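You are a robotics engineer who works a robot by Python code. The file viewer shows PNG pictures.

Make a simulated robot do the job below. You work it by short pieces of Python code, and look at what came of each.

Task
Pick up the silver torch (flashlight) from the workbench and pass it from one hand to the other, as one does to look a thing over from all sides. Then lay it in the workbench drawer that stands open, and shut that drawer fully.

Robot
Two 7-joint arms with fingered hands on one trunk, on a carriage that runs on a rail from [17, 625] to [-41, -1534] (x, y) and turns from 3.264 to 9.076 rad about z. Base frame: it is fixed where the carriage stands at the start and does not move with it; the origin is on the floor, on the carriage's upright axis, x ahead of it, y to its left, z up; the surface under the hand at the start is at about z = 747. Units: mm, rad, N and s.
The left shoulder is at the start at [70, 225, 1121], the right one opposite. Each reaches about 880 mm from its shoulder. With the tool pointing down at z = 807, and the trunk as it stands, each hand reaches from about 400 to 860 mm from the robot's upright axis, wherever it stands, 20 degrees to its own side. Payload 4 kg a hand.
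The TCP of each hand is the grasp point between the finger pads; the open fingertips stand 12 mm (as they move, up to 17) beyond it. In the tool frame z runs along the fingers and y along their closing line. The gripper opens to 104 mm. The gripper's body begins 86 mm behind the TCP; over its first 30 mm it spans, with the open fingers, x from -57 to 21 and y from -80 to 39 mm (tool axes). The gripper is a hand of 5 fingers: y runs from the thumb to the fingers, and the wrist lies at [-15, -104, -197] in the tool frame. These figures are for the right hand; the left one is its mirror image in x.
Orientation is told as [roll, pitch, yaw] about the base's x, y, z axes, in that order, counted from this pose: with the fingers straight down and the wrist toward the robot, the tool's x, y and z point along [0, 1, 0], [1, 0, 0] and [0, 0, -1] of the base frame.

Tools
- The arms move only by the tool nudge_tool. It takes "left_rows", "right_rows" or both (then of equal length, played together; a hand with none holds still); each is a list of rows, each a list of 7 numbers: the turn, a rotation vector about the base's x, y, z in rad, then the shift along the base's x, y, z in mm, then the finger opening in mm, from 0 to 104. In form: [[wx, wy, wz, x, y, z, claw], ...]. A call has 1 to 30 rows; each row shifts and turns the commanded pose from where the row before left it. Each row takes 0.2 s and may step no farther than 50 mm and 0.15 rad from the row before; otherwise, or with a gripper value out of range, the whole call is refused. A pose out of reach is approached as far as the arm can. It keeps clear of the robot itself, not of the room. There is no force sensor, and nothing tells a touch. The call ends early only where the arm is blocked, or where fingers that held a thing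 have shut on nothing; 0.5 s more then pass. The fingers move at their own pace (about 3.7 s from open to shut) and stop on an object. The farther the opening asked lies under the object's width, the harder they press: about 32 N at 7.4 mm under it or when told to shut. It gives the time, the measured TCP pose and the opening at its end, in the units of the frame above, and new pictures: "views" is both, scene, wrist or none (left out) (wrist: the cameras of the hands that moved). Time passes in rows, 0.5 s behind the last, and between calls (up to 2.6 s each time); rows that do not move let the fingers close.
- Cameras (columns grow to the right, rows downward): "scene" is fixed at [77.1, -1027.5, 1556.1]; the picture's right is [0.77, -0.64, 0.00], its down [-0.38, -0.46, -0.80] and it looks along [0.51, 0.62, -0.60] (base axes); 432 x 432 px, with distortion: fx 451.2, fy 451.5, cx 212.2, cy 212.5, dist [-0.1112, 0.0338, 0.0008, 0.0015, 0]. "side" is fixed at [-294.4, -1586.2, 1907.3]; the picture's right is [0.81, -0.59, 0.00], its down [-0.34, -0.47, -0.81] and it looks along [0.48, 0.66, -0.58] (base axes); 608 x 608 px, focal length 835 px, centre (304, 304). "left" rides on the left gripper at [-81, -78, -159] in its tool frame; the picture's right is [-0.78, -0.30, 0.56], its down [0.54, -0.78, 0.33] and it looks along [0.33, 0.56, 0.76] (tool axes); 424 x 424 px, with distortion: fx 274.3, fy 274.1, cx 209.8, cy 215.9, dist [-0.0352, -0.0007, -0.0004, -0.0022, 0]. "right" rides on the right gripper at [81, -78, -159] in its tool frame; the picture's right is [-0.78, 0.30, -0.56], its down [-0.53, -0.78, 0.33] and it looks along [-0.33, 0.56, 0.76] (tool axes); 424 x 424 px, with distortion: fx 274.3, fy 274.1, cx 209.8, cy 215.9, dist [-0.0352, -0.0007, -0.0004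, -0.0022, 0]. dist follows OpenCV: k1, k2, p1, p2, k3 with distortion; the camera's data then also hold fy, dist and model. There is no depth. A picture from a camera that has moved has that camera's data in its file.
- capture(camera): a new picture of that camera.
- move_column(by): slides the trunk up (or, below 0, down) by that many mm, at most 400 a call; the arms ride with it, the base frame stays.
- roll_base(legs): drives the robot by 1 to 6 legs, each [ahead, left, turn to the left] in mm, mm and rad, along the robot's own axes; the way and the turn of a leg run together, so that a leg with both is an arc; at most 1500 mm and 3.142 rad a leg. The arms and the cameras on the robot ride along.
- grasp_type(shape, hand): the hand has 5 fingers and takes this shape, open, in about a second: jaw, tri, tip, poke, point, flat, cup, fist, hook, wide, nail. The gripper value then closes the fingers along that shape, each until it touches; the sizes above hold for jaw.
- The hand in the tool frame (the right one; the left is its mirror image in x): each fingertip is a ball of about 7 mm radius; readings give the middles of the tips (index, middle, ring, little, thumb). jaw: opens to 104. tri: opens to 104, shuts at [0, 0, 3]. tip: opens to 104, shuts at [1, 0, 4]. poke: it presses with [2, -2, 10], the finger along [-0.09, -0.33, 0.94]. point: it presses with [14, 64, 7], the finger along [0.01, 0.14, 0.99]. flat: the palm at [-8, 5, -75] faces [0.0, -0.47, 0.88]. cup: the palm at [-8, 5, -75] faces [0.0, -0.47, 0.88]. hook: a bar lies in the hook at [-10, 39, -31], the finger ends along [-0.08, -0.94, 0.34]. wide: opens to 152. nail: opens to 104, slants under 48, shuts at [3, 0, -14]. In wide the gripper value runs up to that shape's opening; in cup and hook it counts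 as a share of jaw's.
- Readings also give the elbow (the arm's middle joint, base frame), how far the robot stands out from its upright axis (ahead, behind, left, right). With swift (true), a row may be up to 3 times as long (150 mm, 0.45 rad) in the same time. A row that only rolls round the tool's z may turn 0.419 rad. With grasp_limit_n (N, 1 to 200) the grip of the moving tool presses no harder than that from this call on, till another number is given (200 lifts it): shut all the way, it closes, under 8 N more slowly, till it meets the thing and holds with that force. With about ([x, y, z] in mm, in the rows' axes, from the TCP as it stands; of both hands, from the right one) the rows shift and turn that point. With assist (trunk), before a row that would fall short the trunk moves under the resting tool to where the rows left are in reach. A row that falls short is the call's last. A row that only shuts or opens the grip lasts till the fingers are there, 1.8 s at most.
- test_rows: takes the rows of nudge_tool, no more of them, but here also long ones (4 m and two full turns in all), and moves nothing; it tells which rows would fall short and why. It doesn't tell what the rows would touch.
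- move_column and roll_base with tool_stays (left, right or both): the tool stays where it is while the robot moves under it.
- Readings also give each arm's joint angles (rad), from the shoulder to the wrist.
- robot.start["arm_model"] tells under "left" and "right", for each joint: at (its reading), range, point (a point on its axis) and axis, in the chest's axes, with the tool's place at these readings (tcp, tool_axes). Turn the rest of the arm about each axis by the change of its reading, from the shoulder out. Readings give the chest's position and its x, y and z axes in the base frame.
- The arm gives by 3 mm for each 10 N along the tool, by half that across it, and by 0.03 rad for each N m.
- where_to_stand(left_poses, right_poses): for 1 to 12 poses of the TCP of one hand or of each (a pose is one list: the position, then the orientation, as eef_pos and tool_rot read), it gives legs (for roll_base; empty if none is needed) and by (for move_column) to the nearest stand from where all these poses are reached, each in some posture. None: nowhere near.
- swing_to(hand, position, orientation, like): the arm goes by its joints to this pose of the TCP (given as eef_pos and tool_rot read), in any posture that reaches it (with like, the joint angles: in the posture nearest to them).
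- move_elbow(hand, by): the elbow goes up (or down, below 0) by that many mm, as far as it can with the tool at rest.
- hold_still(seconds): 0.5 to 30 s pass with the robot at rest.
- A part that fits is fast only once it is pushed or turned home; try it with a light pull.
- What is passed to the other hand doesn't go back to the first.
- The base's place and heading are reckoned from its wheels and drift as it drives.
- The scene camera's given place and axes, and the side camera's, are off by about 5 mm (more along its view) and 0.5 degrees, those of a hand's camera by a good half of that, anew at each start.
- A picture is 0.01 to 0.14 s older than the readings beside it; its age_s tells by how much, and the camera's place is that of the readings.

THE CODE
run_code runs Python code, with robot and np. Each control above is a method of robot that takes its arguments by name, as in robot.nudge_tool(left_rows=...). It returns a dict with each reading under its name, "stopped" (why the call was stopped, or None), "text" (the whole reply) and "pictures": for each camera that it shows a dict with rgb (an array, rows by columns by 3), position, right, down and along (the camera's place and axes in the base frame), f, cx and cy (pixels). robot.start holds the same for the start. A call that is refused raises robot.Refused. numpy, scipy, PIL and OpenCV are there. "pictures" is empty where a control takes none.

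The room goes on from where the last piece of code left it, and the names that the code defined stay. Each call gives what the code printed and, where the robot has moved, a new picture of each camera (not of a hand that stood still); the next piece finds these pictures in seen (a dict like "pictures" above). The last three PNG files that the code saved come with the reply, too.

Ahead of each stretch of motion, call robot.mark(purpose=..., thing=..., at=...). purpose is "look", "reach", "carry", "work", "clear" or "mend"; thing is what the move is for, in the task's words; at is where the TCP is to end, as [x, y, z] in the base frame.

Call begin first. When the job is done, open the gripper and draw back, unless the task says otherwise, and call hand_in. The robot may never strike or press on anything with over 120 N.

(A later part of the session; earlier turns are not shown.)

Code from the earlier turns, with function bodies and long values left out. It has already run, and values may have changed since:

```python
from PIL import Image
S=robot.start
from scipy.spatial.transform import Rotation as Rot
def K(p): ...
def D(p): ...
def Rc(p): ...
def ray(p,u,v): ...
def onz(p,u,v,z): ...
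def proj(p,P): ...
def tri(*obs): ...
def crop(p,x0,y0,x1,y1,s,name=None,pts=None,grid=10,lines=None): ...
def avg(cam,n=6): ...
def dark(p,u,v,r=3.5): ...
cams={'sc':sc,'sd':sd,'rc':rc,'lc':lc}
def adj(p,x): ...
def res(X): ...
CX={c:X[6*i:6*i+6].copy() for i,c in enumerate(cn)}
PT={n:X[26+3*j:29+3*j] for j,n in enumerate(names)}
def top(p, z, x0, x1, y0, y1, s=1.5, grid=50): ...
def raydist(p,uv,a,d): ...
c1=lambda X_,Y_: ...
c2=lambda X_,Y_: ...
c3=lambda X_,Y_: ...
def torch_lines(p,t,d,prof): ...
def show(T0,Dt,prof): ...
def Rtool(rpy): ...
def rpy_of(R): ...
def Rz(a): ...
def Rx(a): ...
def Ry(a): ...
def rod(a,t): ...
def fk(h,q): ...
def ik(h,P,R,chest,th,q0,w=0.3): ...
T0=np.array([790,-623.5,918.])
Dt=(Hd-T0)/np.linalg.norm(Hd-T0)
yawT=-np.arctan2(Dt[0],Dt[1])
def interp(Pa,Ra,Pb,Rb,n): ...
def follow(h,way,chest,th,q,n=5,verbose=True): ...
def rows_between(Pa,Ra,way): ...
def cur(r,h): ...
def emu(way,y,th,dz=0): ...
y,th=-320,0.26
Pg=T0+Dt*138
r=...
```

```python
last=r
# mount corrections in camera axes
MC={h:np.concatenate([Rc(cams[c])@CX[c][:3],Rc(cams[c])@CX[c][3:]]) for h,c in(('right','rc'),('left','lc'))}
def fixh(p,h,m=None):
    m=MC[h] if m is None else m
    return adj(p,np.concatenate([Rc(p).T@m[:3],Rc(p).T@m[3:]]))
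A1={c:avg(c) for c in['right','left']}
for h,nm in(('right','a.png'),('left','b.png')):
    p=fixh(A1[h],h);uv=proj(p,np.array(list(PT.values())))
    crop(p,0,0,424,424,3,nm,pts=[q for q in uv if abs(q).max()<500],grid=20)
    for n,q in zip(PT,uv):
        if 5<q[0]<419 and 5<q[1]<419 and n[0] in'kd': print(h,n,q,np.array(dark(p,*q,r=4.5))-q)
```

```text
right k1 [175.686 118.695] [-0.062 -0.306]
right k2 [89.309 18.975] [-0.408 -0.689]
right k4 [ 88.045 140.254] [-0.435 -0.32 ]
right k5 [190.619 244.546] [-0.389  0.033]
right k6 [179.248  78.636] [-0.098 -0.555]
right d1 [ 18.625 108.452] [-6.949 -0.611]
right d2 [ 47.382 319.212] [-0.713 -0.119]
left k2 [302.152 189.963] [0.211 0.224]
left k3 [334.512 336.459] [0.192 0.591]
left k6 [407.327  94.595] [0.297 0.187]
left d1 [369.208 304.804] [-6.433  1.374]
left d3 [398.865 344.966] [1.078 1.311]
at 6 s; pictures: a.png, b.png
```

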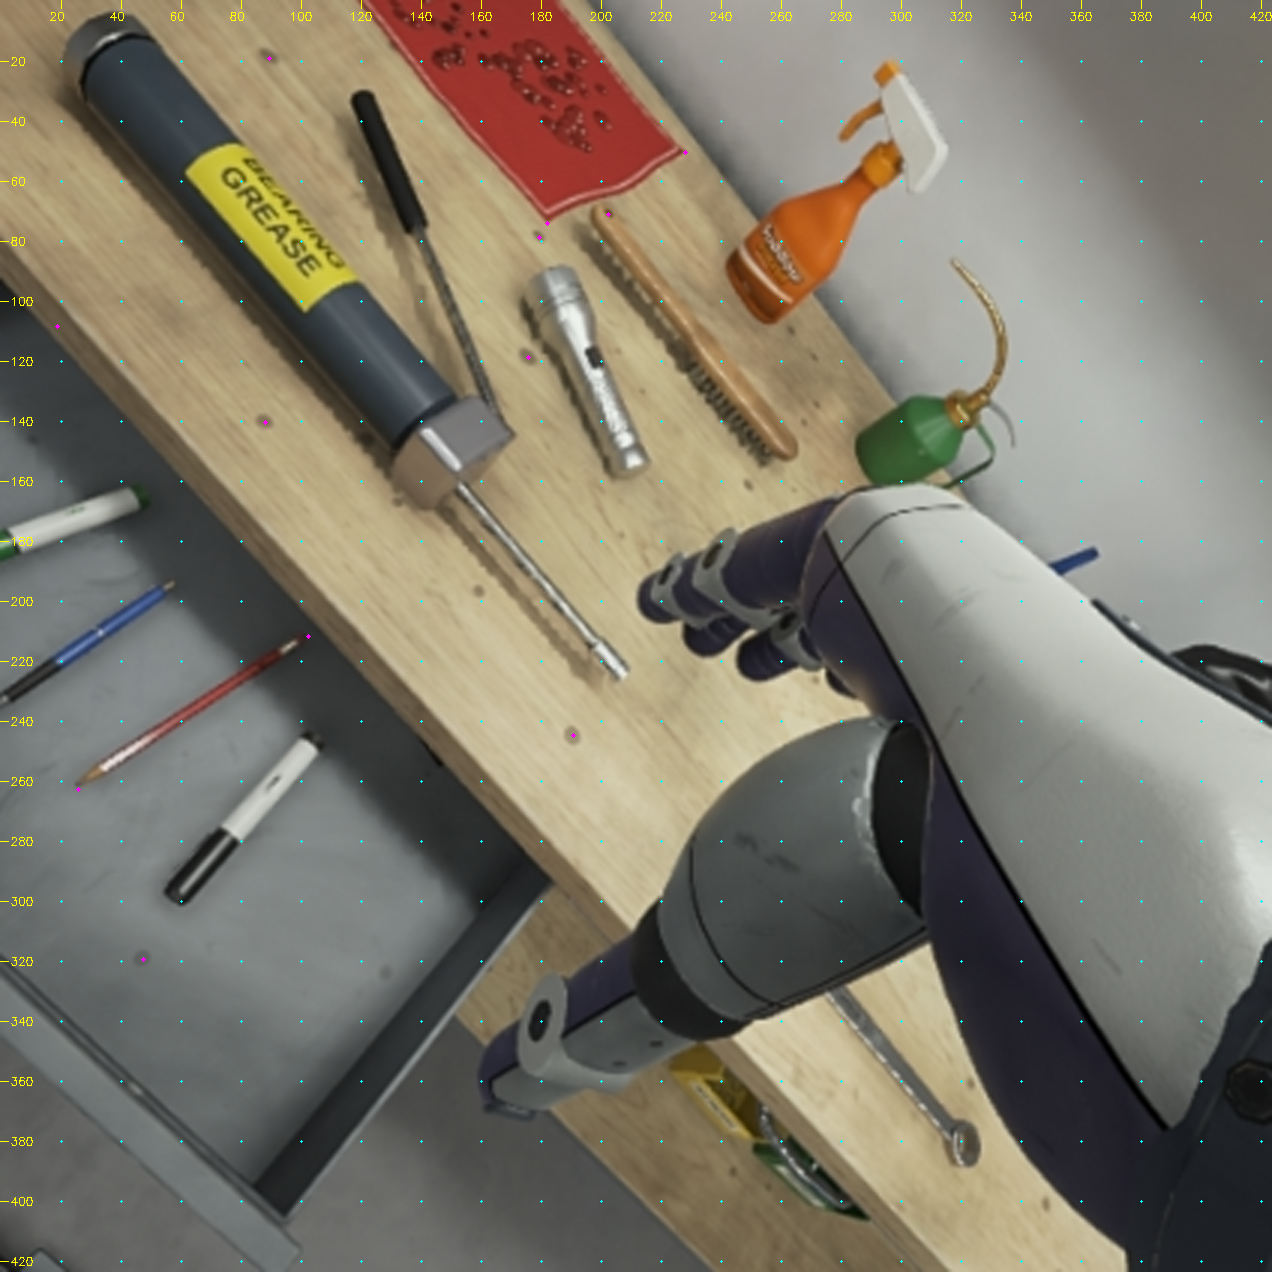

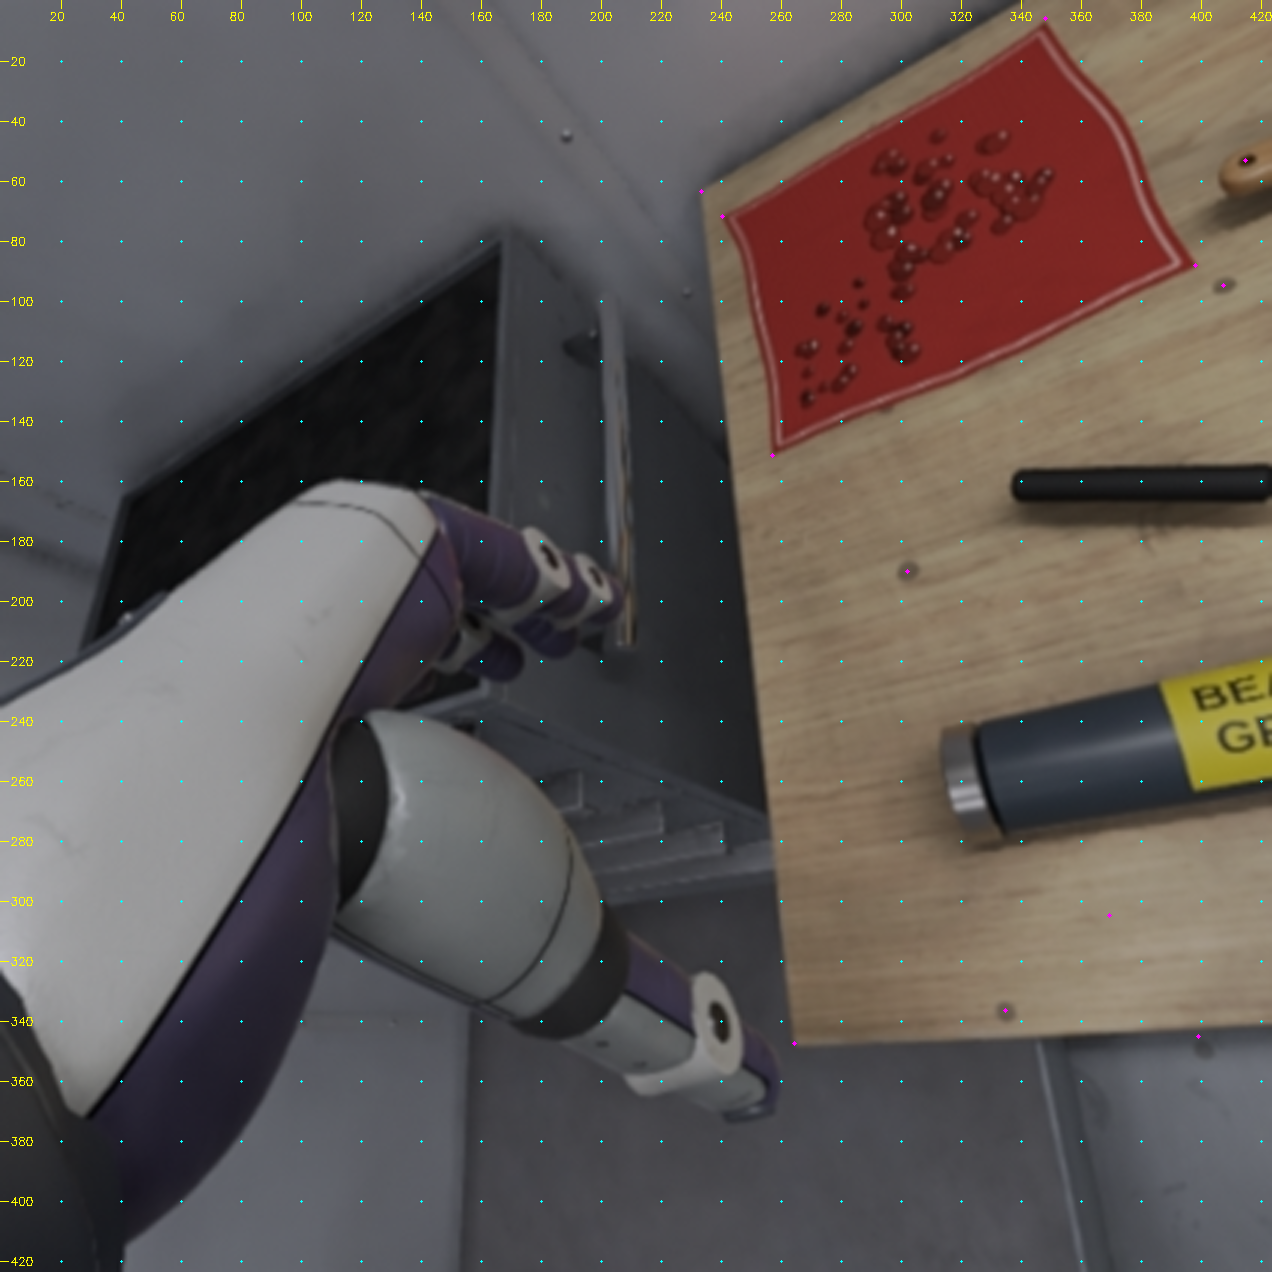

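```python
from math import comb
def bez(ctrl,m=200):
    # ctrl: list of (P,R); de Casteljau in position and rotation
    out=[]
    for t in np.linspace(0,1,m):
        c=[(np.array(P,float),Rot.from_matrix(R)) for P,R in ctrl]
        while len(c)>1:
            c=[(a[0]+(b[0]-a[0])*t,Rot.from_rotvec((b[1]*a[1].inv()).as_rotvec()*t)*a[1]) for a,b in zip(c,c[1:])]
        out.append((c[0][0],c[0][1].as_matrix()))
    return out
def sample(path,n=None,vs=42,ws=0.125,ease=0.25):
    ds=[max(np.linalg.norm(b[0]-a[0])/vs,np.linalg.norm(Rot.from_matrix(b[1]@a[1].T).as_rotvec())/ws,1e-9) for a,b in zip(path,path[1:])]
    s=np.concatenate([[0],np.cumsum(ds)])
    if n is None: n=max(2,int(np.ceil(s[-1]/(1-ease*0.75))))
    tt=(np.arange(n)+.5)/n;v=np.minimum(1,0.25+0.75*np.minimum(tt,1-tt)/ease) if ease else np.ones(n)
    u=np.cumsum(v)/v.sum()*s[-1];out=[]
    for x in u:
        i=min(np.searchsorted(s,x)-1,len(path)-2);i=max(i,0);t=(x-s[i])/(s[i+1]-s[i]);a,b=path[i],path[i+1]
        out.append((a[0]+(b[0]-a[0])*t,Rot.from_rotvec(Rot.from_matrix(b[1]@a[1].T).as_rotvec()*t).as_matrix()@a[1]))
    return out
def mkrows(start,pts,g):
    gs=g if hasattr(g,'__len__') else [g]*len(pts)
    return rows_between(start[0],start[1],[(P,R,gg) for (P,R),gg in zip(pts,gs)])
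def sim(h,pts,r,q=None,every=3):
    q=np.array(r[h+'_joint angles']) if q is None else q;ch=np.array(r['chest position']);th=r['robot x, y, heading'][2]
    for i,(P,R) in enumerate(pts):
        q,e,el=ik(h,P,R,ch,th,q)
        if i%every==0 or i==len(pts)-1: print(h,i,np.round(P),'err %.1f'%e,np.round(q,2),'elbow',np.round(el))
    return q
def brief(r):
    for k in('stopped','time_s','left_eef_pos','left_tool_rot','left_grip_width','left_fingertips','left_joint angles','left_elbow','right_eef_pos','right_tool_rot','right_grip_width','right_fingertips','right_joint angles','right_elbow','chest position'): print(k,r.get(k))
    for k in r:
        if k not in S: print('NEW',k,r[k])
xg=Dt;yg=np.cross([0,0,-1.],xg);yg/=np.linalg.norm(yg);Rg=np.array([xg,yg,np.cross(xg,yg)]).T;print(rpy_of(Rg))
st=cur(last,'right');Ppre=Pg+[0,0,65]
pts=sample(bez([st,([560,-650,1090],Rtool([0,-0.5,0.05])),(Ppre+[-40,-15,70],Rg),(Ppre,Rg)]))
rowsR=mkrows(st,pts,74);print(len(rowsR))
q=sim('right',pts,last)
print(robot.test_rows(right_rows=rowsR+[[0,0,0,0,0,-65,74]])['text'])
```

```text
[ 0.041  0.    -0.37 ]
15
right 0 [ 425. -674. 1180.] err 0.0 [-0.68  1.07  1.47  2.31  1.53 -1.7   0.25] elbow [ 128. -835. 1146.]
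right 3 [ 506. -651. 1138.] err 0.0 [-0.54  1.08  1.06  2.32  1.16 -1.43  0.42] elbow [ 149. -828. 1129.]
right 6 [ 615. -606. 1096.] err 0.0 [-0.24  1.49  0.31  2.11  0.86 -1.11  1.  ] elbow [ 235. -836. 1233.]
right 9 [ 723. -554. 1058.] err 0.0 [-0.83  2.23  0.43  1.7   1.04 -0.73  1.58] elbow [ 365. -717. 1391.]
right 12 [ 815. -506. 1014.] err 7.7 [-1.15  2.57  0.48  1.15  1.57 -0.65  1.35] elbow [ 437. -606. 1361.]
right 14 [ 840. -495.  989.] err 43.3 [-1.15  2.57  0.45  1.17  1.56 -0.6   1.4 ] elbow [ 437. -606. 1361.]
right hand would fall short: row 13, 14, 15, 16 (row 13: joint 1, 2 at its end (1 is at the shoulder); short by 9.0 mm and 0.017 rad; another posture of the arm reaches the last pose; with assist the robot looks for a place from which the rows are in reach)
right fingertips at the last pose, as now bent (base frame): [[896.0, -510.0, 922.0], [891.0, -526.0, 920.0], [885.0, -542.0, 923.0], [877.0, -556.0, 942.0], [785.0, -473.0, 923.0]]
at 6 s; pictures: scene, side
```

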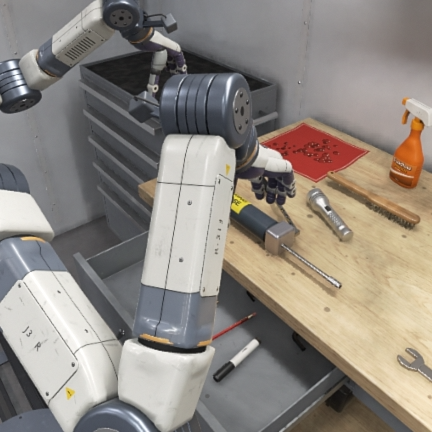

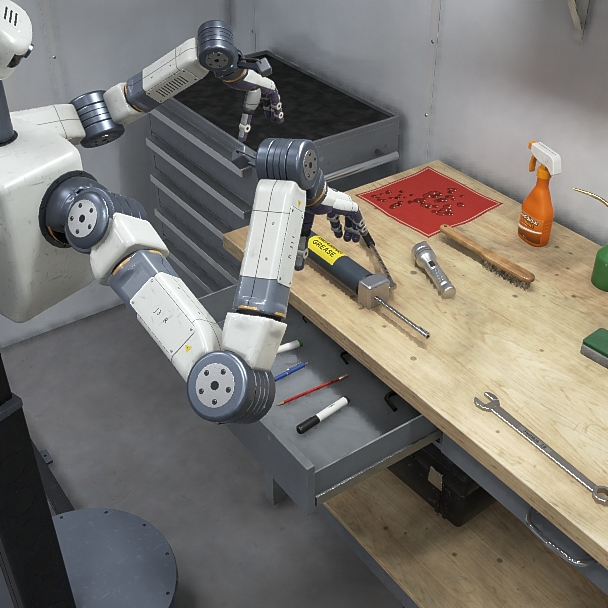

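```python
import itertools
good=[]
for (P1,rp) in itertools.product([[600,-620,1190],[600,-600,1140],[520,-560,1150],[650,-640,1200]],[[0,0,0.05],[0,-0.5,0.05],[0.4,-0.4,0.3],[0.4,-0.5,-0.2],[0,-0.5,-0.4]]):
    pts=sample(bez([st,(P1,Rtool(rp)),(Ppre+[-40,-15,80],Rg),(Ppre,Rg)],80))
    t=robot.test_rows(right_rows=mkrows(st,pts,74)+[[0,0,0,0,0,-65,74]])['text'].split('\n')[0]
    print(P1,rp,len(pts),t[:90])
```

```text
[600, -620, 1190] [0, 0, 0.05] 16 right hand would fall short: row 14, 15, 16, 17 (row 14: joint 1, 2 at its end (1 is at th
[600, -620, 1190] [0, -0.5, 0.05] 16 right hand would fall short: row 14, 15, 16, 17 (row 14: joint 1, 2 at its end (1 is at th
[600, -620, 1190] [0.4, -0.4, 0.3] 16 right hand would fall short: row 14, 15, 16, 17 (row 14: joint 1, 2 at its end (1 is at th
[600, -620, 1190] [0.4, -0.5, -0.2] 16 right hand would fall short: row 14, 15, 16, 17 (row 14: joint 1, 2 at its end (1 is at th
[600, -620, 1190] [0, -0.5, -0.4] 16 right hand would fall short: row 14, 15, 16, 17 (row 14: joint 1, 2 at its end (1 is at th
[600, -600, 1140] [0, 0, 0.05] 16 right hand would fall short: row 14, 15, 16, 17 (row 14: joint 1, 2 at its end (1 is at th
[600, -600, 1140] [0, -0.5, 0.05] 16 right hand would fall short: row 14, 15, 16, 17 (row 14: joint 1, 2 at its end (1 is at th
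[600, -600, 1140] [0.4, -0.4, 0.3] 16 right hand would fall short: row 14, 15, 16, 17 (row 14: joint 1, 2 at its end (1 is at th
[600, -600, 1140] [0.4, -0.5, -0.2] 16 every row is in reach
[600, -600, 1140] [0, -0.5, -0.4] 16 right hand would fall short: row 14, 15, 16, 17 (row 14: joint 1, 2 at its end (1 is at th
[520, -560, 1150] [0, 0, 0.05] 16 right hand would fall short: row 14, 15, 16, 17 (row 14: joint 1, 2 at its end (1 is at th
[520, -560, 1150] [0, -0.5, 0.05] 16 right hand would fall short: row 14, 15, 16, 17 (row 14: joint 1, 2 at its end (1 is at th
[520, -560, 1150] [0.4, -0.4, 0.3] 16 right hand would fall short: row 14, 15, 16, 17 (row 14: joint 1, 2 at its end (1 is at th
[520, -560, 1150] [0.4, -0.5, -0.2] 16 right hand would fall short: row 14, 15, 16, 17 (row 14: joint 1, 2 at its end (1 is at th
[520, -560, 1150] [0, -0.5, -0.4] 16 right hand would fall short: row 14, 15, 16, 17 (row 14: joint 1, 2 at its end (1 is at th
[650, -640, 1200] [0, 0, 0.05] 16 right hand would fall short: row 14, 15, 16, 17 (row 14: joint 1, 2 at its end (1 is at th
[650, -640, 1200] [0, -0.5, 0.05] 16 right hand would fall short: row 14, 15, 16, 17 (row 14: joint 1, 2 at its end (1 is at th
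[650, -640, 1200] [0.4, -0.4, 0.3] 16 right hand would fall short: row 14, 15, 16, 17 (row 14: joint 1, 2 at its end (1 is at th
[650, -640, 1200] [0.4, -0.5, -0.2] 16 right hand would fall short: row 14, 15, 16, 17 (row 14: joint 1, 2 at its end (1 is at th
[650, -640, 1200] [0, -0.5, -0.4] 16 right hand would fall short: row 14, 15, 16, 17 (row 14: joint 1, 2 at its end (1 is at th
at 6 s; pictures: scene, side
```

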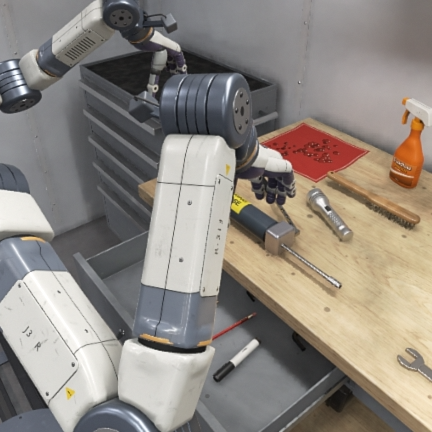

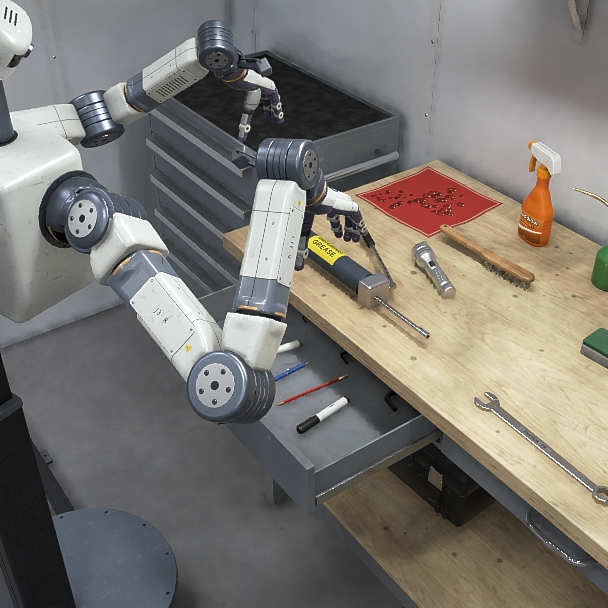

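```python
ch=np.array(last['chest position']);th=last['robot x, y, heading'][2]
Ppre=Pg+[0,0,85]
q0=np.array(last['right_joint angles'])
for seed in([0.8,0.3,0.8,0.9,0.5,-1.0,0.],[0.9,0.4,1.2,0.9,1.0,-0.8,0.3],[0.8,0.1,0.3,0.8,0.3,-1.0,0.]):
    q1,e,el=ik('right',Ppre,Rg,ch,th,np.array(seed));print(q1,e,el)
    for t in np.linspace(0,1,9):
        p,R,pp=fk('right',q0+(q1-q0)*t);print('  ',np.round(Rz(th)@p+ch),np.round(rpy_of(Rz(th)@R),2),np.round(Rz(th)@pp[3]+ch))
```

```text
[ 1.044  0.162  0.205  0.894 -0.305 -1.325  0.383] 0.0005361499685928579 [ 428.715 -484.56  1107.786]
   [ 416. -676. 1188.] [ 0.   -0.    0.29] [ 139. -836. 1147.]
   [ 467. -741. 1173.] [ 0.16 -0.11 -0.01] [ 147. -814. 1099.]
   [ 513. -794. 1128.] [ 0.32 -0.12 -0.27] [ 169. -783. 1055.]
   [ 561. -816. 1063.] [ 0.43 -0.04 -0.45] [ 205. -744. 1021.]
   [ 617. -798.  995.] [ 0.46  0.07 -0.55] [ 251. -698. 1002.]
   [ 678. -744.  945.] [ 0.43  0.15 -0.57] [ 302. -647. 1000.]
   [ 738. -665.  927.] [ 0.34  0.18 -0.54] [ 353. -592. 1018.]
   [ 794. -578.  948.] [ 0.21  0.13 -0.47] [ 397. -538. 1055.]
   [ 840. -495. 1009.] [ 0.04 -0.   -0.37] [ 429. -485. 1108.]
[ 1.038  0.202  0.119  0.894 -0.229 -1.336  0.425] 0.0006855913915352398 [ 429.359 -496.475 1107.206]
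   [ 416. -676. 1188.] [ 0.   -0.    0.29] [ 139. -836. 1147.]
   [ 467. -737. 1171.] [ 0.17 -0.1   0.  ] [ 147. -815. 1100.]
   [ 515. -785. 1126.] [ 0.32 -0.1  -0.24] [ 170. -785. 1057.]
   [ 565. -804. 1063.] [ 0.43 -0.02 -0.42] [ 206. -747. 1024.]
   [ 621. -784.  998.] [ 0.46  0.09 -0.51] [ 252. -703. 1005.]
   [ 681. -730.  950.] [ 0.43  0.16 -0.54] [ 302. -653. 1004.]
   [ 741. -654.  932.] [ 0.35  0.19 -0.51] [ 352. -601. 1021.]
   [ 795. -572.  952.] [ 0.21  0.13 -0.45] [ 396. -548. 1056.]
   [ 840. -495. 1009.] [ 0.04  0.   -0.37] [ 429. -496. 1107.]
[ 1.037  0.206  0.109  0.894 -0.22  -1.338  0.43 ] 0.00038752465108057795 [ 429.435 -497.767 1107.212]
   [ 416. -676. 1188.] [ 0.   -0.    0.29] [ 139. -836. 1147.]
   [ 467. -737. 1171.] [ 0.17 -0.1   0.01] [ 147. -815. 1100.]
   [ 515. -785. 1126.] [ 0.32 -0.1  -0.24] [ 170. -785. 1058.]
   [ 565. -802. 1063.] [ 0.43 -0.02 -0.42] [ 206. -748. 1025.]
   [ 621. -782.  998.] [ 0.46  0.09 -0.51] [ 252. -703. 1006.]
   [ 681. -729.  950.] [ 0.43  0.16 -0.53] [ 302. -654. 1004.]
   [ 741. -653.  933.] [ 0.35  0.19 -0.51] [ 352. -602. 1021.]
   [ 795. -571.  952.] [ 0.21  0.13 -0.45] [ 396. -549. 1056.]
   [ 840. -495. 1009.] [ 0.04 -0.   -0.37] [ 429. -498. 1107.]
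at 6 s; pictures: none, as the robot has not moved
```

```python
Ppre=Pg+[0,0,65]
def simq(h,pts,r,q=None):
    q=np.array(r[h+'_joint angles']) if q is None else q;ch=np.array(r['chest position']);th=r['robot x, y, heading'][2];Q=[];E=[];EL=[]
    for P,R in pts:
        q,e,el=ik(h,P,R,ch,th,q);Q.append(q);E.append(e);EL.append(el)
    return np.array(Q),np.array(E),np.array(EL)
for (P1,rp) in itertools.product([[600,-600,1140],[600,-660,1110],[560,-620,1080]],[[0.6,-0.5,-0.2],[0.4,-0.7,-0.4],[0.7,-0.3,-0.5],[0.7,-0.7,-0.4]]):
    pts=sample(bez([st,(P1,Rtool(rp)),(Ppre+[-40,-15,80],Rg),(Ppre,Rg)],80))
    t=robot.test_rows(right_rows=mkrows(st,pts,74)+[[0,0,0,0,0,-65,74]])['text'].split('\n')[0]
    Q,E,EL=simq('right',pts,last)
    print(P1,rp,len(pts),t[:22],'maxj1 %.2f'%Q[:,1].max(),'err %.1f'%E.max(),'min elbow z %.0f'%EL[:,2].min(),np.round(Q[-1],2),'maxdq %.2f'%abs(np.diff(Q,axis=0)).max())
```

```text
[600, -600, 1140] [0.6, -0.5, -0.2] 16 right hand would fall  maxj1 2.57 err 43.3 min elbow z 1131 [-1.15  2.57  0.45  1.17  1.56 -0.6   1.4 ] maxdq 0.28
[600, -600, 1140] [0.4, -0.7, -0.4] 16 right hand would fall  maxj1 2.57 err 43.3 min elbow z 1129 [-1.15  2.57  0.45  1.17  1.56 -0.6   1.4 ] maxdq 0.32
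[600, -600, 1140] [0.7, -0.3, -0.5] 16 right hand would fall  maxj1 2.57 err 43.3 min elbow z 1138 [-1.15  2.57  0.45  1.17  1.56 -0.6   1.4 ] maxdq 0.27
[600, -600, 1140] [0.7, -0.7, -0.4] 16 every row is in reach maxj1 1.33 err 0.0 min elbow z 1110 [ 1.12  0.54 -0.73  0.88  0.45 -1.25  0.82] maxdq 0.48
[600, -660, 1110] [0.6, -0.5, -0.2] 16 right hand would fall  maxj1 2.57 err 43.3 min elbow z 1118 [-1.15  2.57  0.45  1.17  1.56 -0.6   1.4 ] maxdq 0.35
[600, -660, 1110] [0.4, -0.7, -0.4] 16 every row is in reach maxj1 2.57 err 43.3 min elbow z 1112 [-1.15  2.57  0.45  1.17  1.56 -0.6   1.4 ] maxdq 0.42
[600, -660, 1110] [0.7, -0.3, -0.5] 16 every row is in reach maxj1 2.57 err 43.3 min elbow z 1126 [-1.15  2.57  0.45  1.17  1.56 -0.6   1.4 ] maxdq 0.31
[600, -660, 1110] [0.7, -0.7, -0.4] 16 every row is in reach maxj1 1.15 err 0.0 min elbow z 1094 [ 1.11  0.52 -0.66  0.88  0.41 -1.27  0.8 ] maxdq 0.33
[560, -620, 1080] [0.6, -0.5, -0.2] 16 every row is in reach maxj1 1.28 err 0.0 min elbow z 1105 [ 1.13  0.54 -0.75  0.88  0.47 -1.25  0.83] maxdq 0.40
[560, -620, 1080] [0.4, -0.7, -0.4] 16 every row is in reach maxj1 1.22 err 0.0 min elbow z 1101 [ 1.12  0.53 -0.71  0.88  0.44 -1.26  0.82] maxdq 0.37
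[560, -620, 1080] [0.7, -0.3, -0.5] 16 right hand would fall  maxj1 2.57 err 43.3 min elbow z 1115 [-1.15  2.57  0.45  1.17  1.56 -0.6   1.4 ] maxdq 0.38
[560, -620, 1080] [0.7, -0.7, -0.4] 16 every row is in reach maxj1 1.07 err 0.0 min elbow z 1079 [ 1.1   0.51 -0.64  0.88  0.39 -1.27  0.79] maxdq 0.28
at 6 s; pictures: scene, side
```

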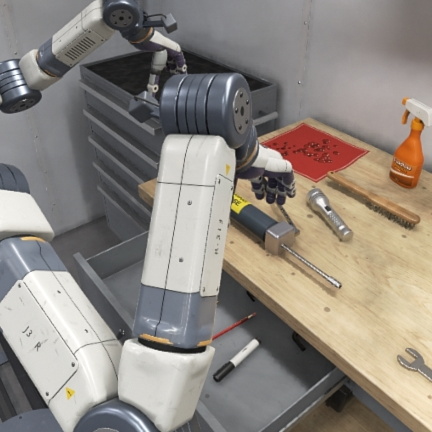

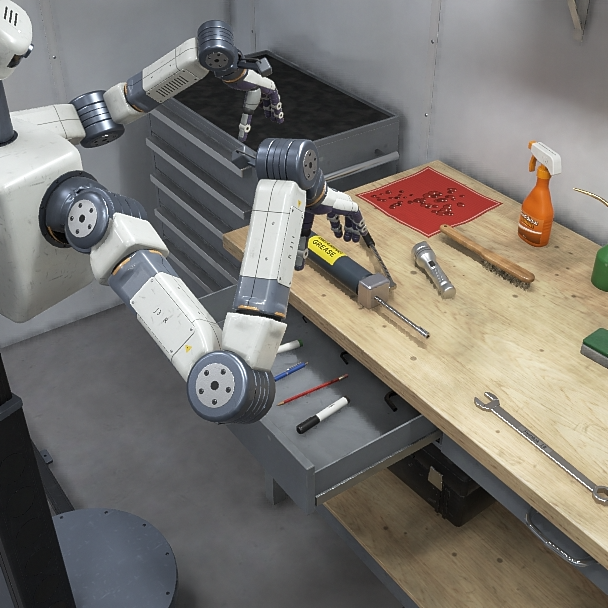

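```python
pts=sample(bez([st,([560,-630,1080],Rtool([0.7,-0.7,-0.4])),(Ppre+[-40,-15,80],Rg),(Ppre,Rg)]),n=18)
rowsR=mkrows(st,pts,72)
print([tuple(np.round(p[0]).astype(int).tolist()) for p in pts])
t=robot.test_rows(right_rows=rowsR)['text'];print(t)
if t.startswith('every'):
    robot.mark(purpose='reach',thing='silver torch',at=[float(v) for v in Pg])
    last=robot.nudge_tool(right_rows=rowsR,views='none');brief(last)
```

```text
[(419, -675, 1184), (427, -672, 1178), (440, -668, 1170), (459, -661, 1159), (488, -650, 1144), (519, -638, 1129), (552, -624, 1117), (584, -611, 1105), (616, -596, 1094), (649, -582, 1083), (681, -567, 1073), (714, -552, 1063), (746, -538, 1051), (777, -523, 1038), (802, -511, 1025), (821, -503, 1012), (833, -498, 999), (840, -495, 989)]
every row is in reach
right fingertips at the last pose, as now bent (base frame): [[896.0, -510.0, 986.0], [891.0, -526.0, 985.0], [885.0, -542.0, 988.0], [877.0, -556.0, 1006.0], [785.0, -473.0, 987.0]]
stopped None
time_s 10.6
left_eef_pos [608.4, -216.0, 1187.0]
left_tool_rot [0.001, 0.0, 0.292]
left_grip_width 103.8
left_fingertips [[-5.1, 58.3, 3.0], [11.7, 59.5, 3.9], [27.9, 60.0, 0.4], [43.4, 56.8, -18.7], [0.0, -58.9, 1.8]]
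left_joint angles [1.393, -0.077, -0.906, 1.325, 0.546, -1.847, 0.944]
left_elbow [328.9, -25.1, 1211.1]
right_eef_pos [840.6, -493.3, 989.4]
right_tool_rot [0.045, 0.001, -0.368]
right_grip_width 74.3
right_fingertips [[6.1, 42.6, 4.2], [-10.5, 42.9, 3.0], [-27.2, 42.8, -0.2], [-42.3, 45.3, -12.8], [0.1, -43.8, 2.2]]
right_joint angles [1.093, 0.478, -0.572, 0.857, 0.342, -1.271, 0.756]
right_elbow [433.4, -573.9, 1133.0]
chest position [-8.3, -318.8, 1259.0]
NEW right joints allow a turn about the tool's z of [0.698, -1.047]
at 11 s; pictures: scene, right, side
```

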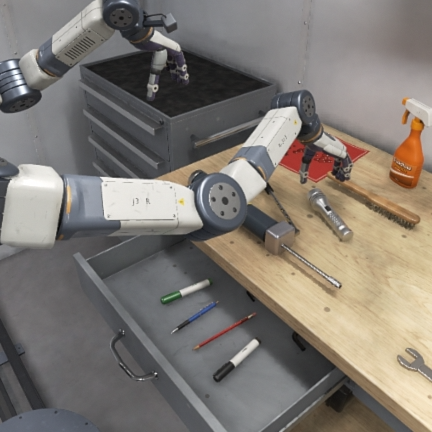

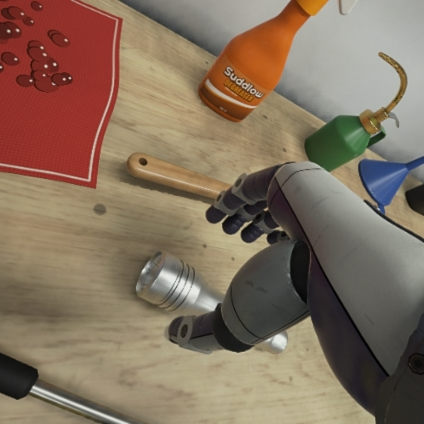

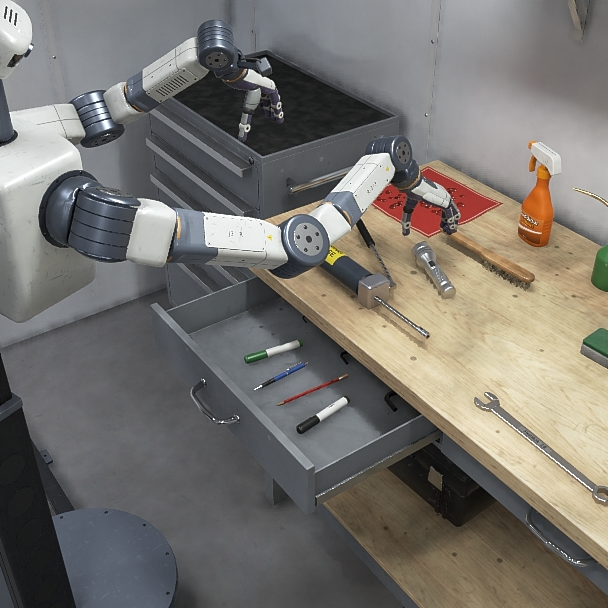

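```python
A2=avg('right');p=fixh(A2,'right')
prof=[(0,16),(18,16),(100,15),(125,22),(158,22)]
uv=proj(p,np.array([PT[n] for n in('k6','r1','bh','r3','k1')]))
print(uv,np.array(dark(p,*uv[0],r=5))-uv[0])
P,R=cur(last,'right');tips=P+np.array(last['right_fingertips'])@R.T
crop(p,80,140,310,370,5,'a.png',pts=list(uv)+list(proj(p,tips)),lines=torch_lines(p,T0,Dt,prof))
crop(p,125,235,235,335,9,'b.png')
s2=adj(avg('scene'),CX['sc']);d2=adj(avg('side'),CX['sd'])
Image.fromarray(np.hstack([crop(s2,290,140,370,220,8,pts=proj(s2,tips)),crop(d2,390,190,470,270,8,pts=proj(d2,tips))])).save('c.png')
```

```text
[[ 97.834 207.651]
 [ 93.27  187.185]
 [140.806 159.843]
 [121.563  17.221]
 [169.751 330.188]] [1.057 1.434]
at 11 s; pictures: a.png, b.png, c.png
```

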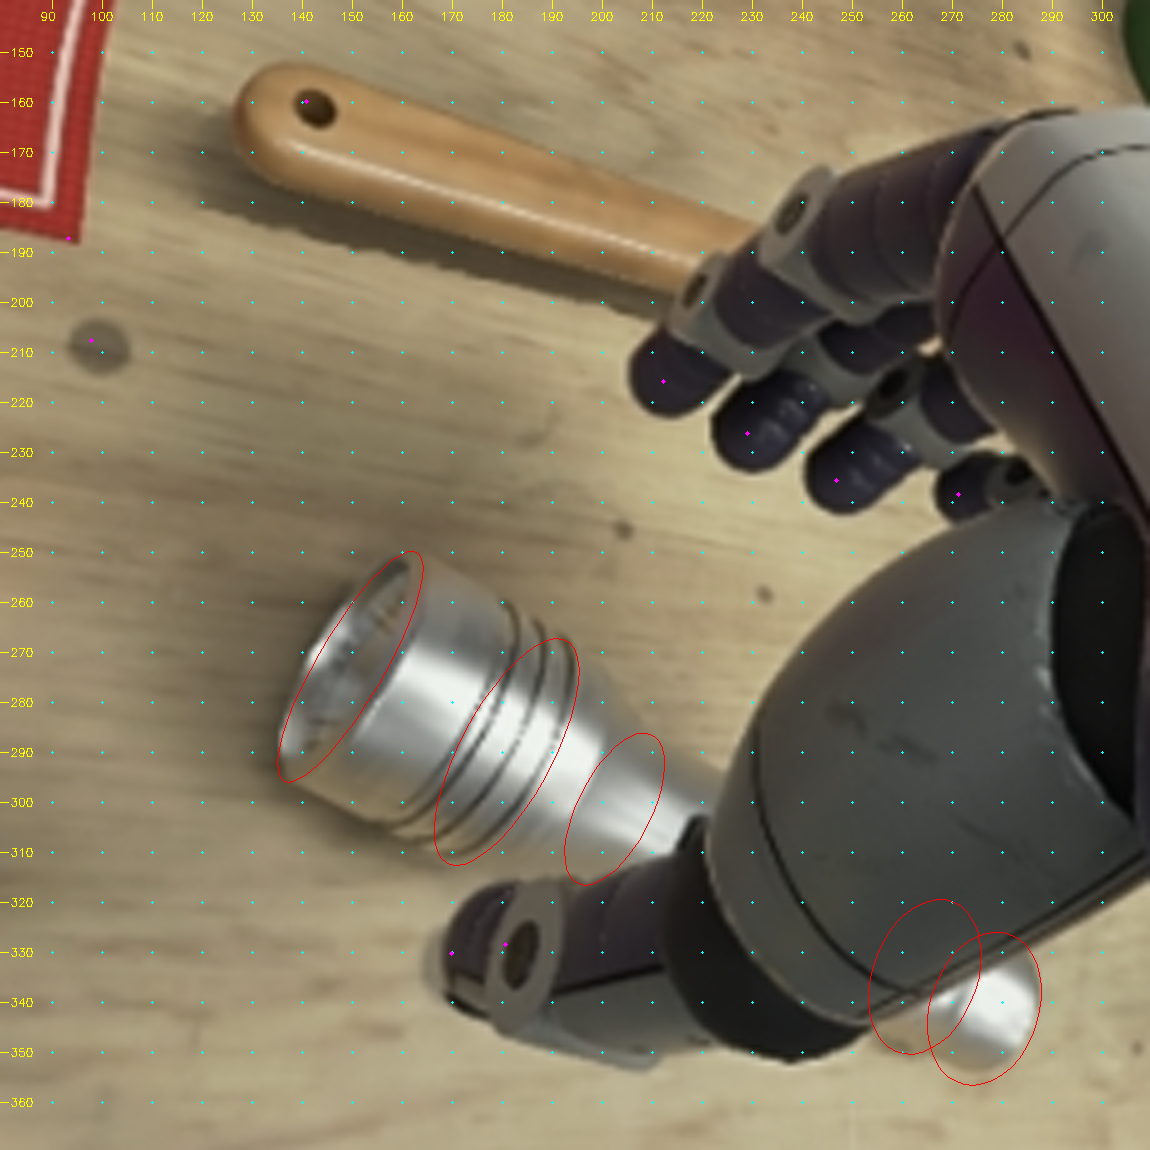

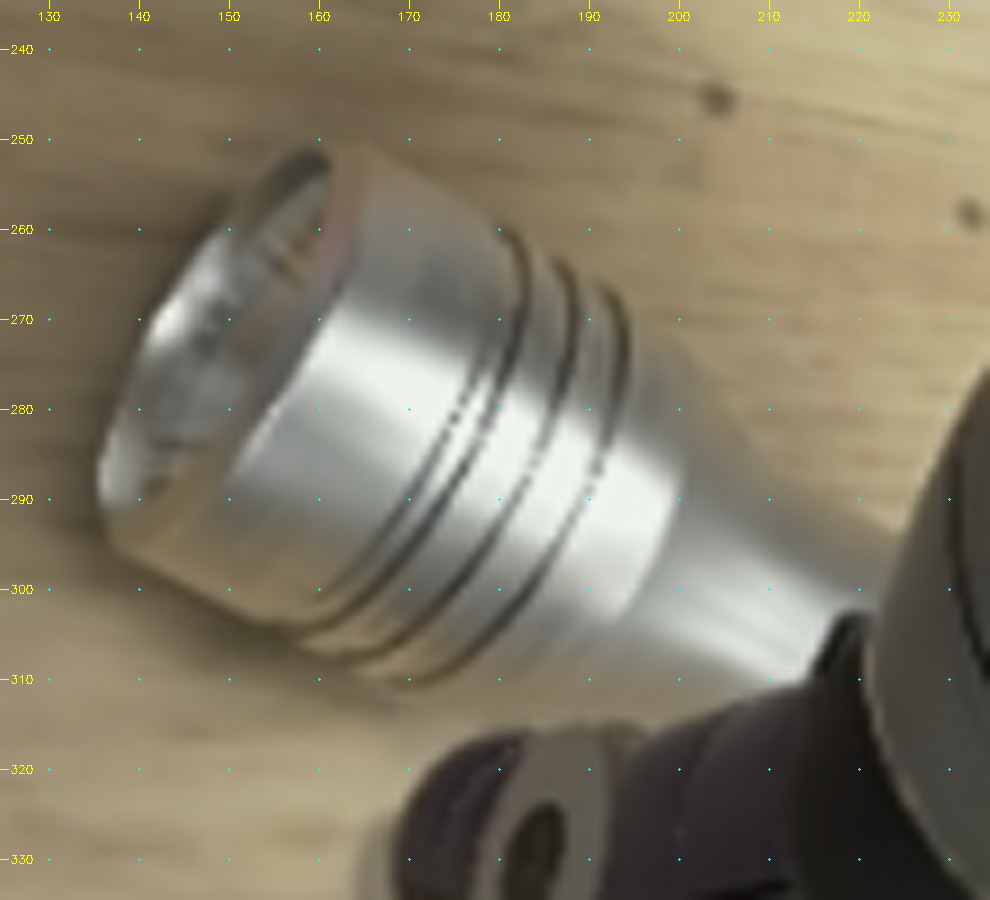

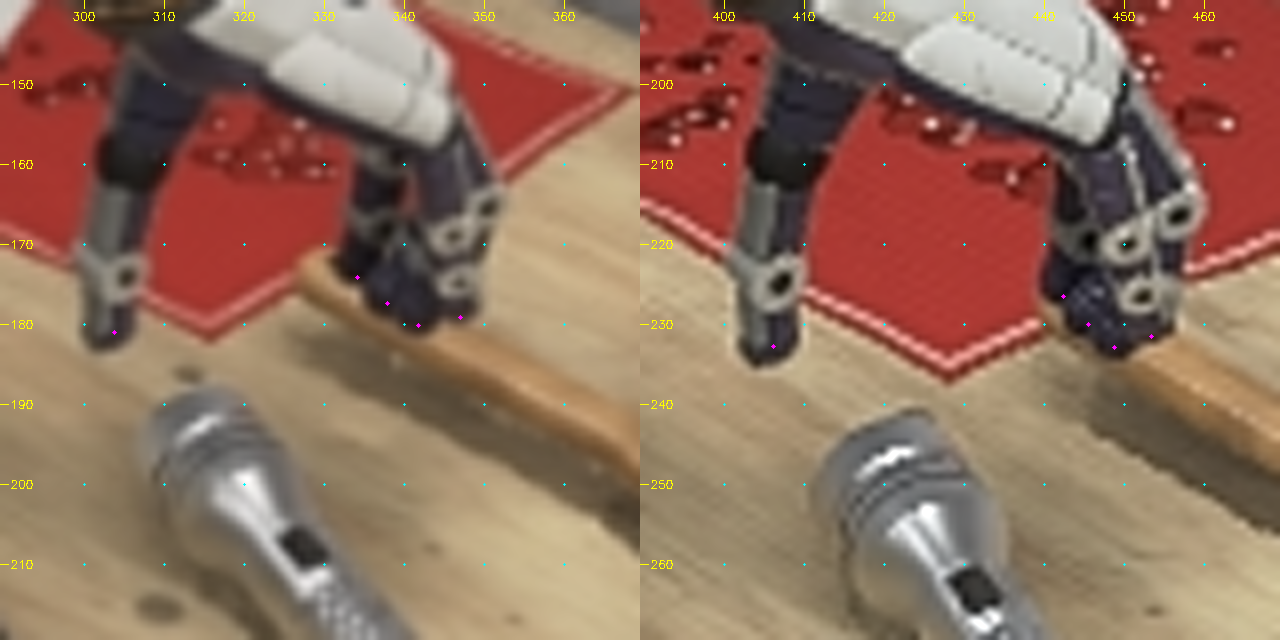

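```python
cmd={'right':(Ppre.copy(),Rg.copy()),'left':cur(last,'left')}
Pg=T0+Dt*135+[-1,-1.2,-1.5];print(Pg)
pts=sample(bez([cmd['right'],(Pg,Rg)],20),n=6,ease=0.4)
rowsR=mkrows(cmd['right'],pts,[68,64,62,62,62,62])+[[0,0,0,0,0,0,32],[0,0,0,0,0,0,32]]
robot.mark(purpose='reach',thing='silver torch',at=[float(v) for v in Pg])
last=robot.nudge_tool(right_rows=rowsR,views='none');brief(last);cmd['right']=(Pg,Rg)
```

```text
[ 837.765 -498.938  922.061]
stopped None
time_s 13.9
left_eef_pos [608.5, -216.0, 1186.9]
left_tool_rot [0.001, 0.0, 0.292]
left_grip_width 103.8
left_fingertips [[-5.1, 58.3, 3.0], [11.7, 59.5, 3.9], [27.9, 60.0, 0.4], [43.4, 56.8, -18.7], [0.0, -58.9, 1.8]]
left_joint angles [1.393, -0.077, -0.906, 1.325, 0.546, -1.847, 0.944]
left_elbow [328.9, -25.1, 1211.1]
right_eef_pos [837.3, -498.3, 921.1]
right_tool_rot [0.046, 0.001, -0.369]
right_grip_width 32.6
right_fingertips [[6.1, 23.8, 4.2], [-10.4, 24.9, 3.5], [-27.2, 20.3, -0.8], [-42.6, 19.3, -12.3], [1.4, -26.8, 2.6]]
right_joint angles [1.009, 0.457, -0.571, 0.787, 0.314, -1.131, 0.782]
right_elbow [426.2, -571.6, 1110.9]
chest position [-8.2, -319.0, 1258.9]
NEW right joints allow a turn about the tool's z of [0.524, -1.047]
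at 14 s; pictures: scene, right, side
```

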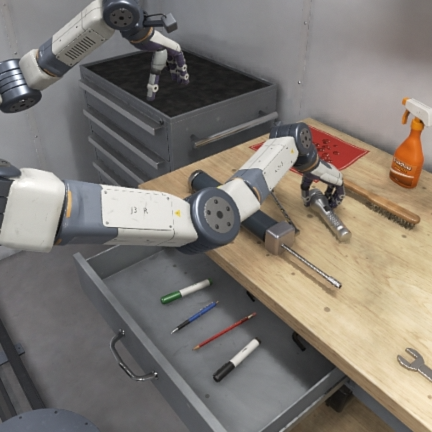

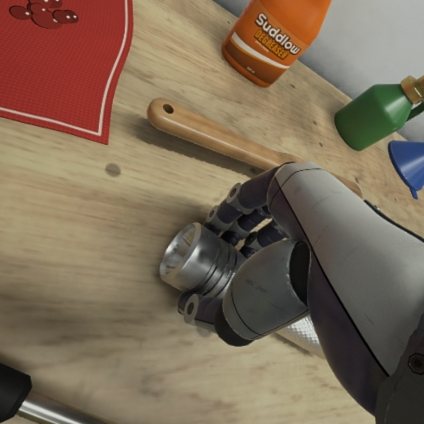

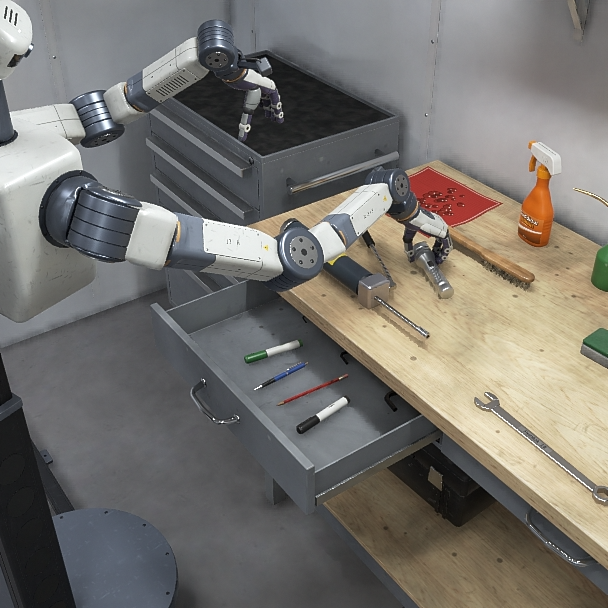

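```python
A3=avg('right');p=fixh(A3,'right')
prof=[(0,15.5),(18,15.5),(97,14.5),(118,21),(157.5,21.5)]
P,R=cur(last,'right');tips=P+np.array(last['right_fingertips'])@R.T
crop(p,140,170,340,370,5,'a.png',pts=list(proj(p,tips)),lines=torch_lines(p,T0,Dt,prof))
s2=adj(avg('scene'),CX['sc']);d2=adj(avg('side'),CX['sd'])
Image.fromarray(np.hstack([crop(s2,290,170,370,250,9,pts=proj(s2,tips),lines=torch_lines(s2,T0,Dt,prof)),crop(d2,390,225,470,305,9,pts=proj(d2,tips),lines=torch_lines(d2,T0,Dt,prof))])).save('c.png')
```

```text
at 14 s; pictures: a.png, c.png
```

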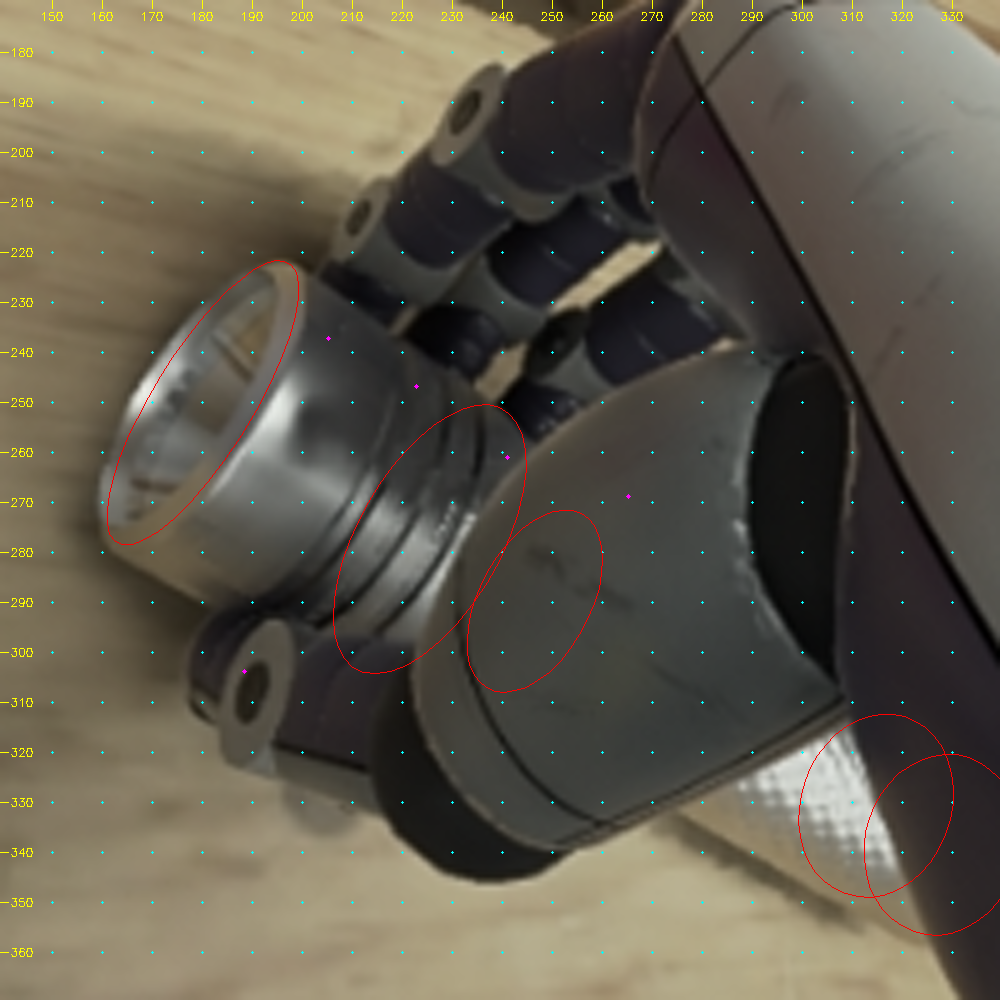

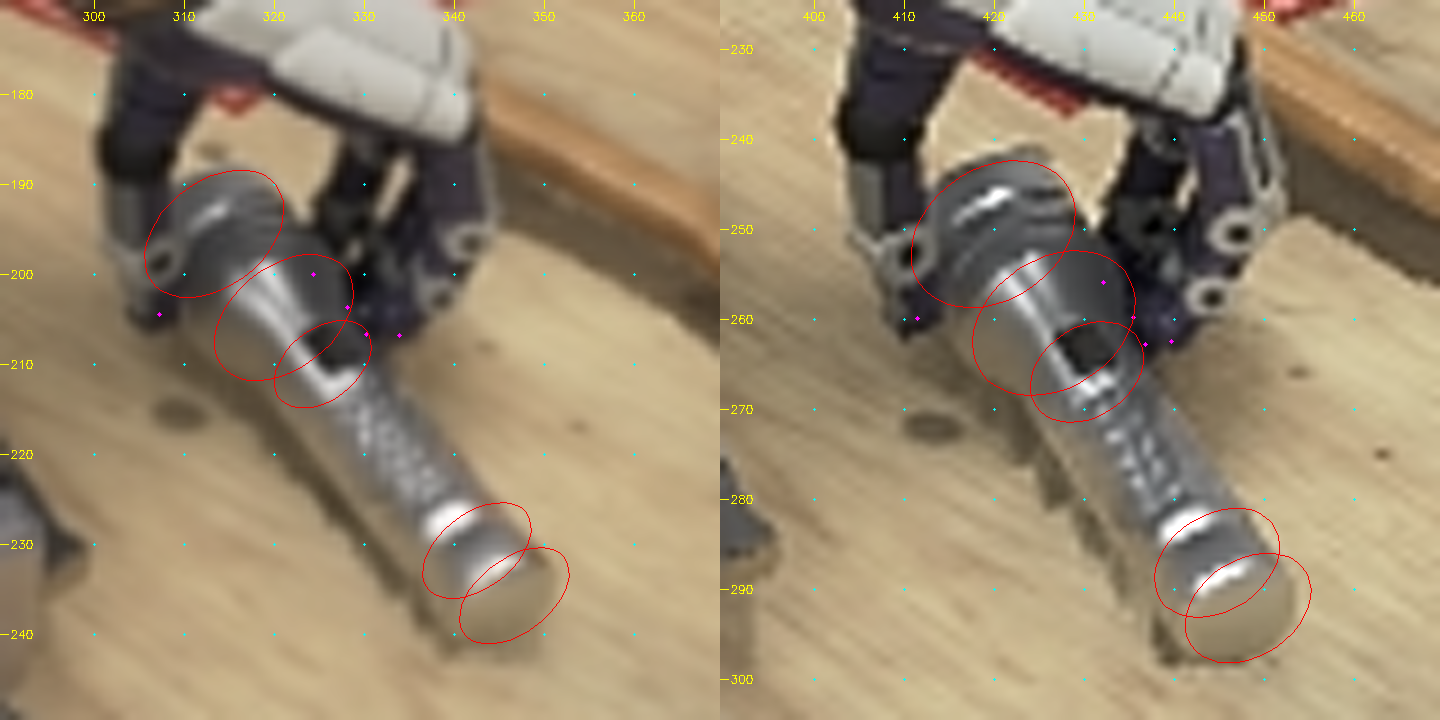

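```python
Hp=np.array([570,-275,1200.])
robot.mark(purpose='carry',thing='silver torch',at=[float(v) for v in Hp])
Pl=Pg+[-6,3,55]
pts=sample(bez([cmd['right'],(Pg+[0,0,30],Rg),(Pl,Rg)],20),n=5,ease=0.4)
rowsR=[[0,0,0,0,0,0,25]]+mkrows(cmd['right'],pts,25)
last=robot.nudge_tool(right_rows=rowsR,views='none');brief(last);cmd['right']=(Pl,Rg)
A4=avg('right');p=fixh(A4,'right')
P,R=cur(last,'right');tips=P+np.array(last['right_fingertips'])@R.T
Tl=P+R@np.array([-135,0,-2.5]);Dl=R[:,0]
crop(p,140,170,340,370,5,'a.png',pts=list(proj(p,tips)),lines=torch_lines(p,Tl,Dl,prof))
s2=adj(avg('scene'),CX['sc']);d2=adj(avg('side'),CX['sd'])
Image.fromarray(np.hstack([crop(s2,290,150,370,230,9,pts=proj(s2,tips),lines=torch_lines(s2,Tl,Dl,prof)),crop(d2,390,205,470,285,9,pts=proj(d2,tips),lines=torch_lines(d2,Tl,Dl,prof))])).save('c.png')
```

```text
stopped None
time_s 15.8
left_eef_pos [608.4, -216.2, 1186.8]
left_tool_rot [0.001, 0.0, 0.292]
left_grip_width 103.8
left_fingertips [[-5.1, 58.3, 3.0], [11.7, 59.5, 3.9], [27.9, 60.0, 0.4], [43.4, 56.8, -18.7], [0.0, -58.9, 1.8]]
left_joint angles [1.393, -0.077, -0.906, 1.325, 0.546, -1.847, 0.944]
left_elbow [328.9, -25.1, 1211.1]
right_eef_pos [831.8, -496.1, 977.5]
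right_tool_rot [0.042, 0.0, -0.37]
right_grip_width 30.8
right_fingertips [[5.2, 23.5, 4.0], [-11.0, 23.5, 4.0], [-26.5, 19.3, -0.4], [-43.1, 19.0, -12.0], [1.3, -25.7, 3.0]]
right_joint angles [1.049, 0.501, -0.581, 0.915, 0.346, -1.278, 0.784]
right_elbow [427.1, -585.6, 1124.8]
chest position [-8.2, -319.2, 1258.8]
NEW right joints allow a turn about the tool's z of [0.698, -1.222]
at 16 s; pictures: scene, right, side, a.png, c.png
```

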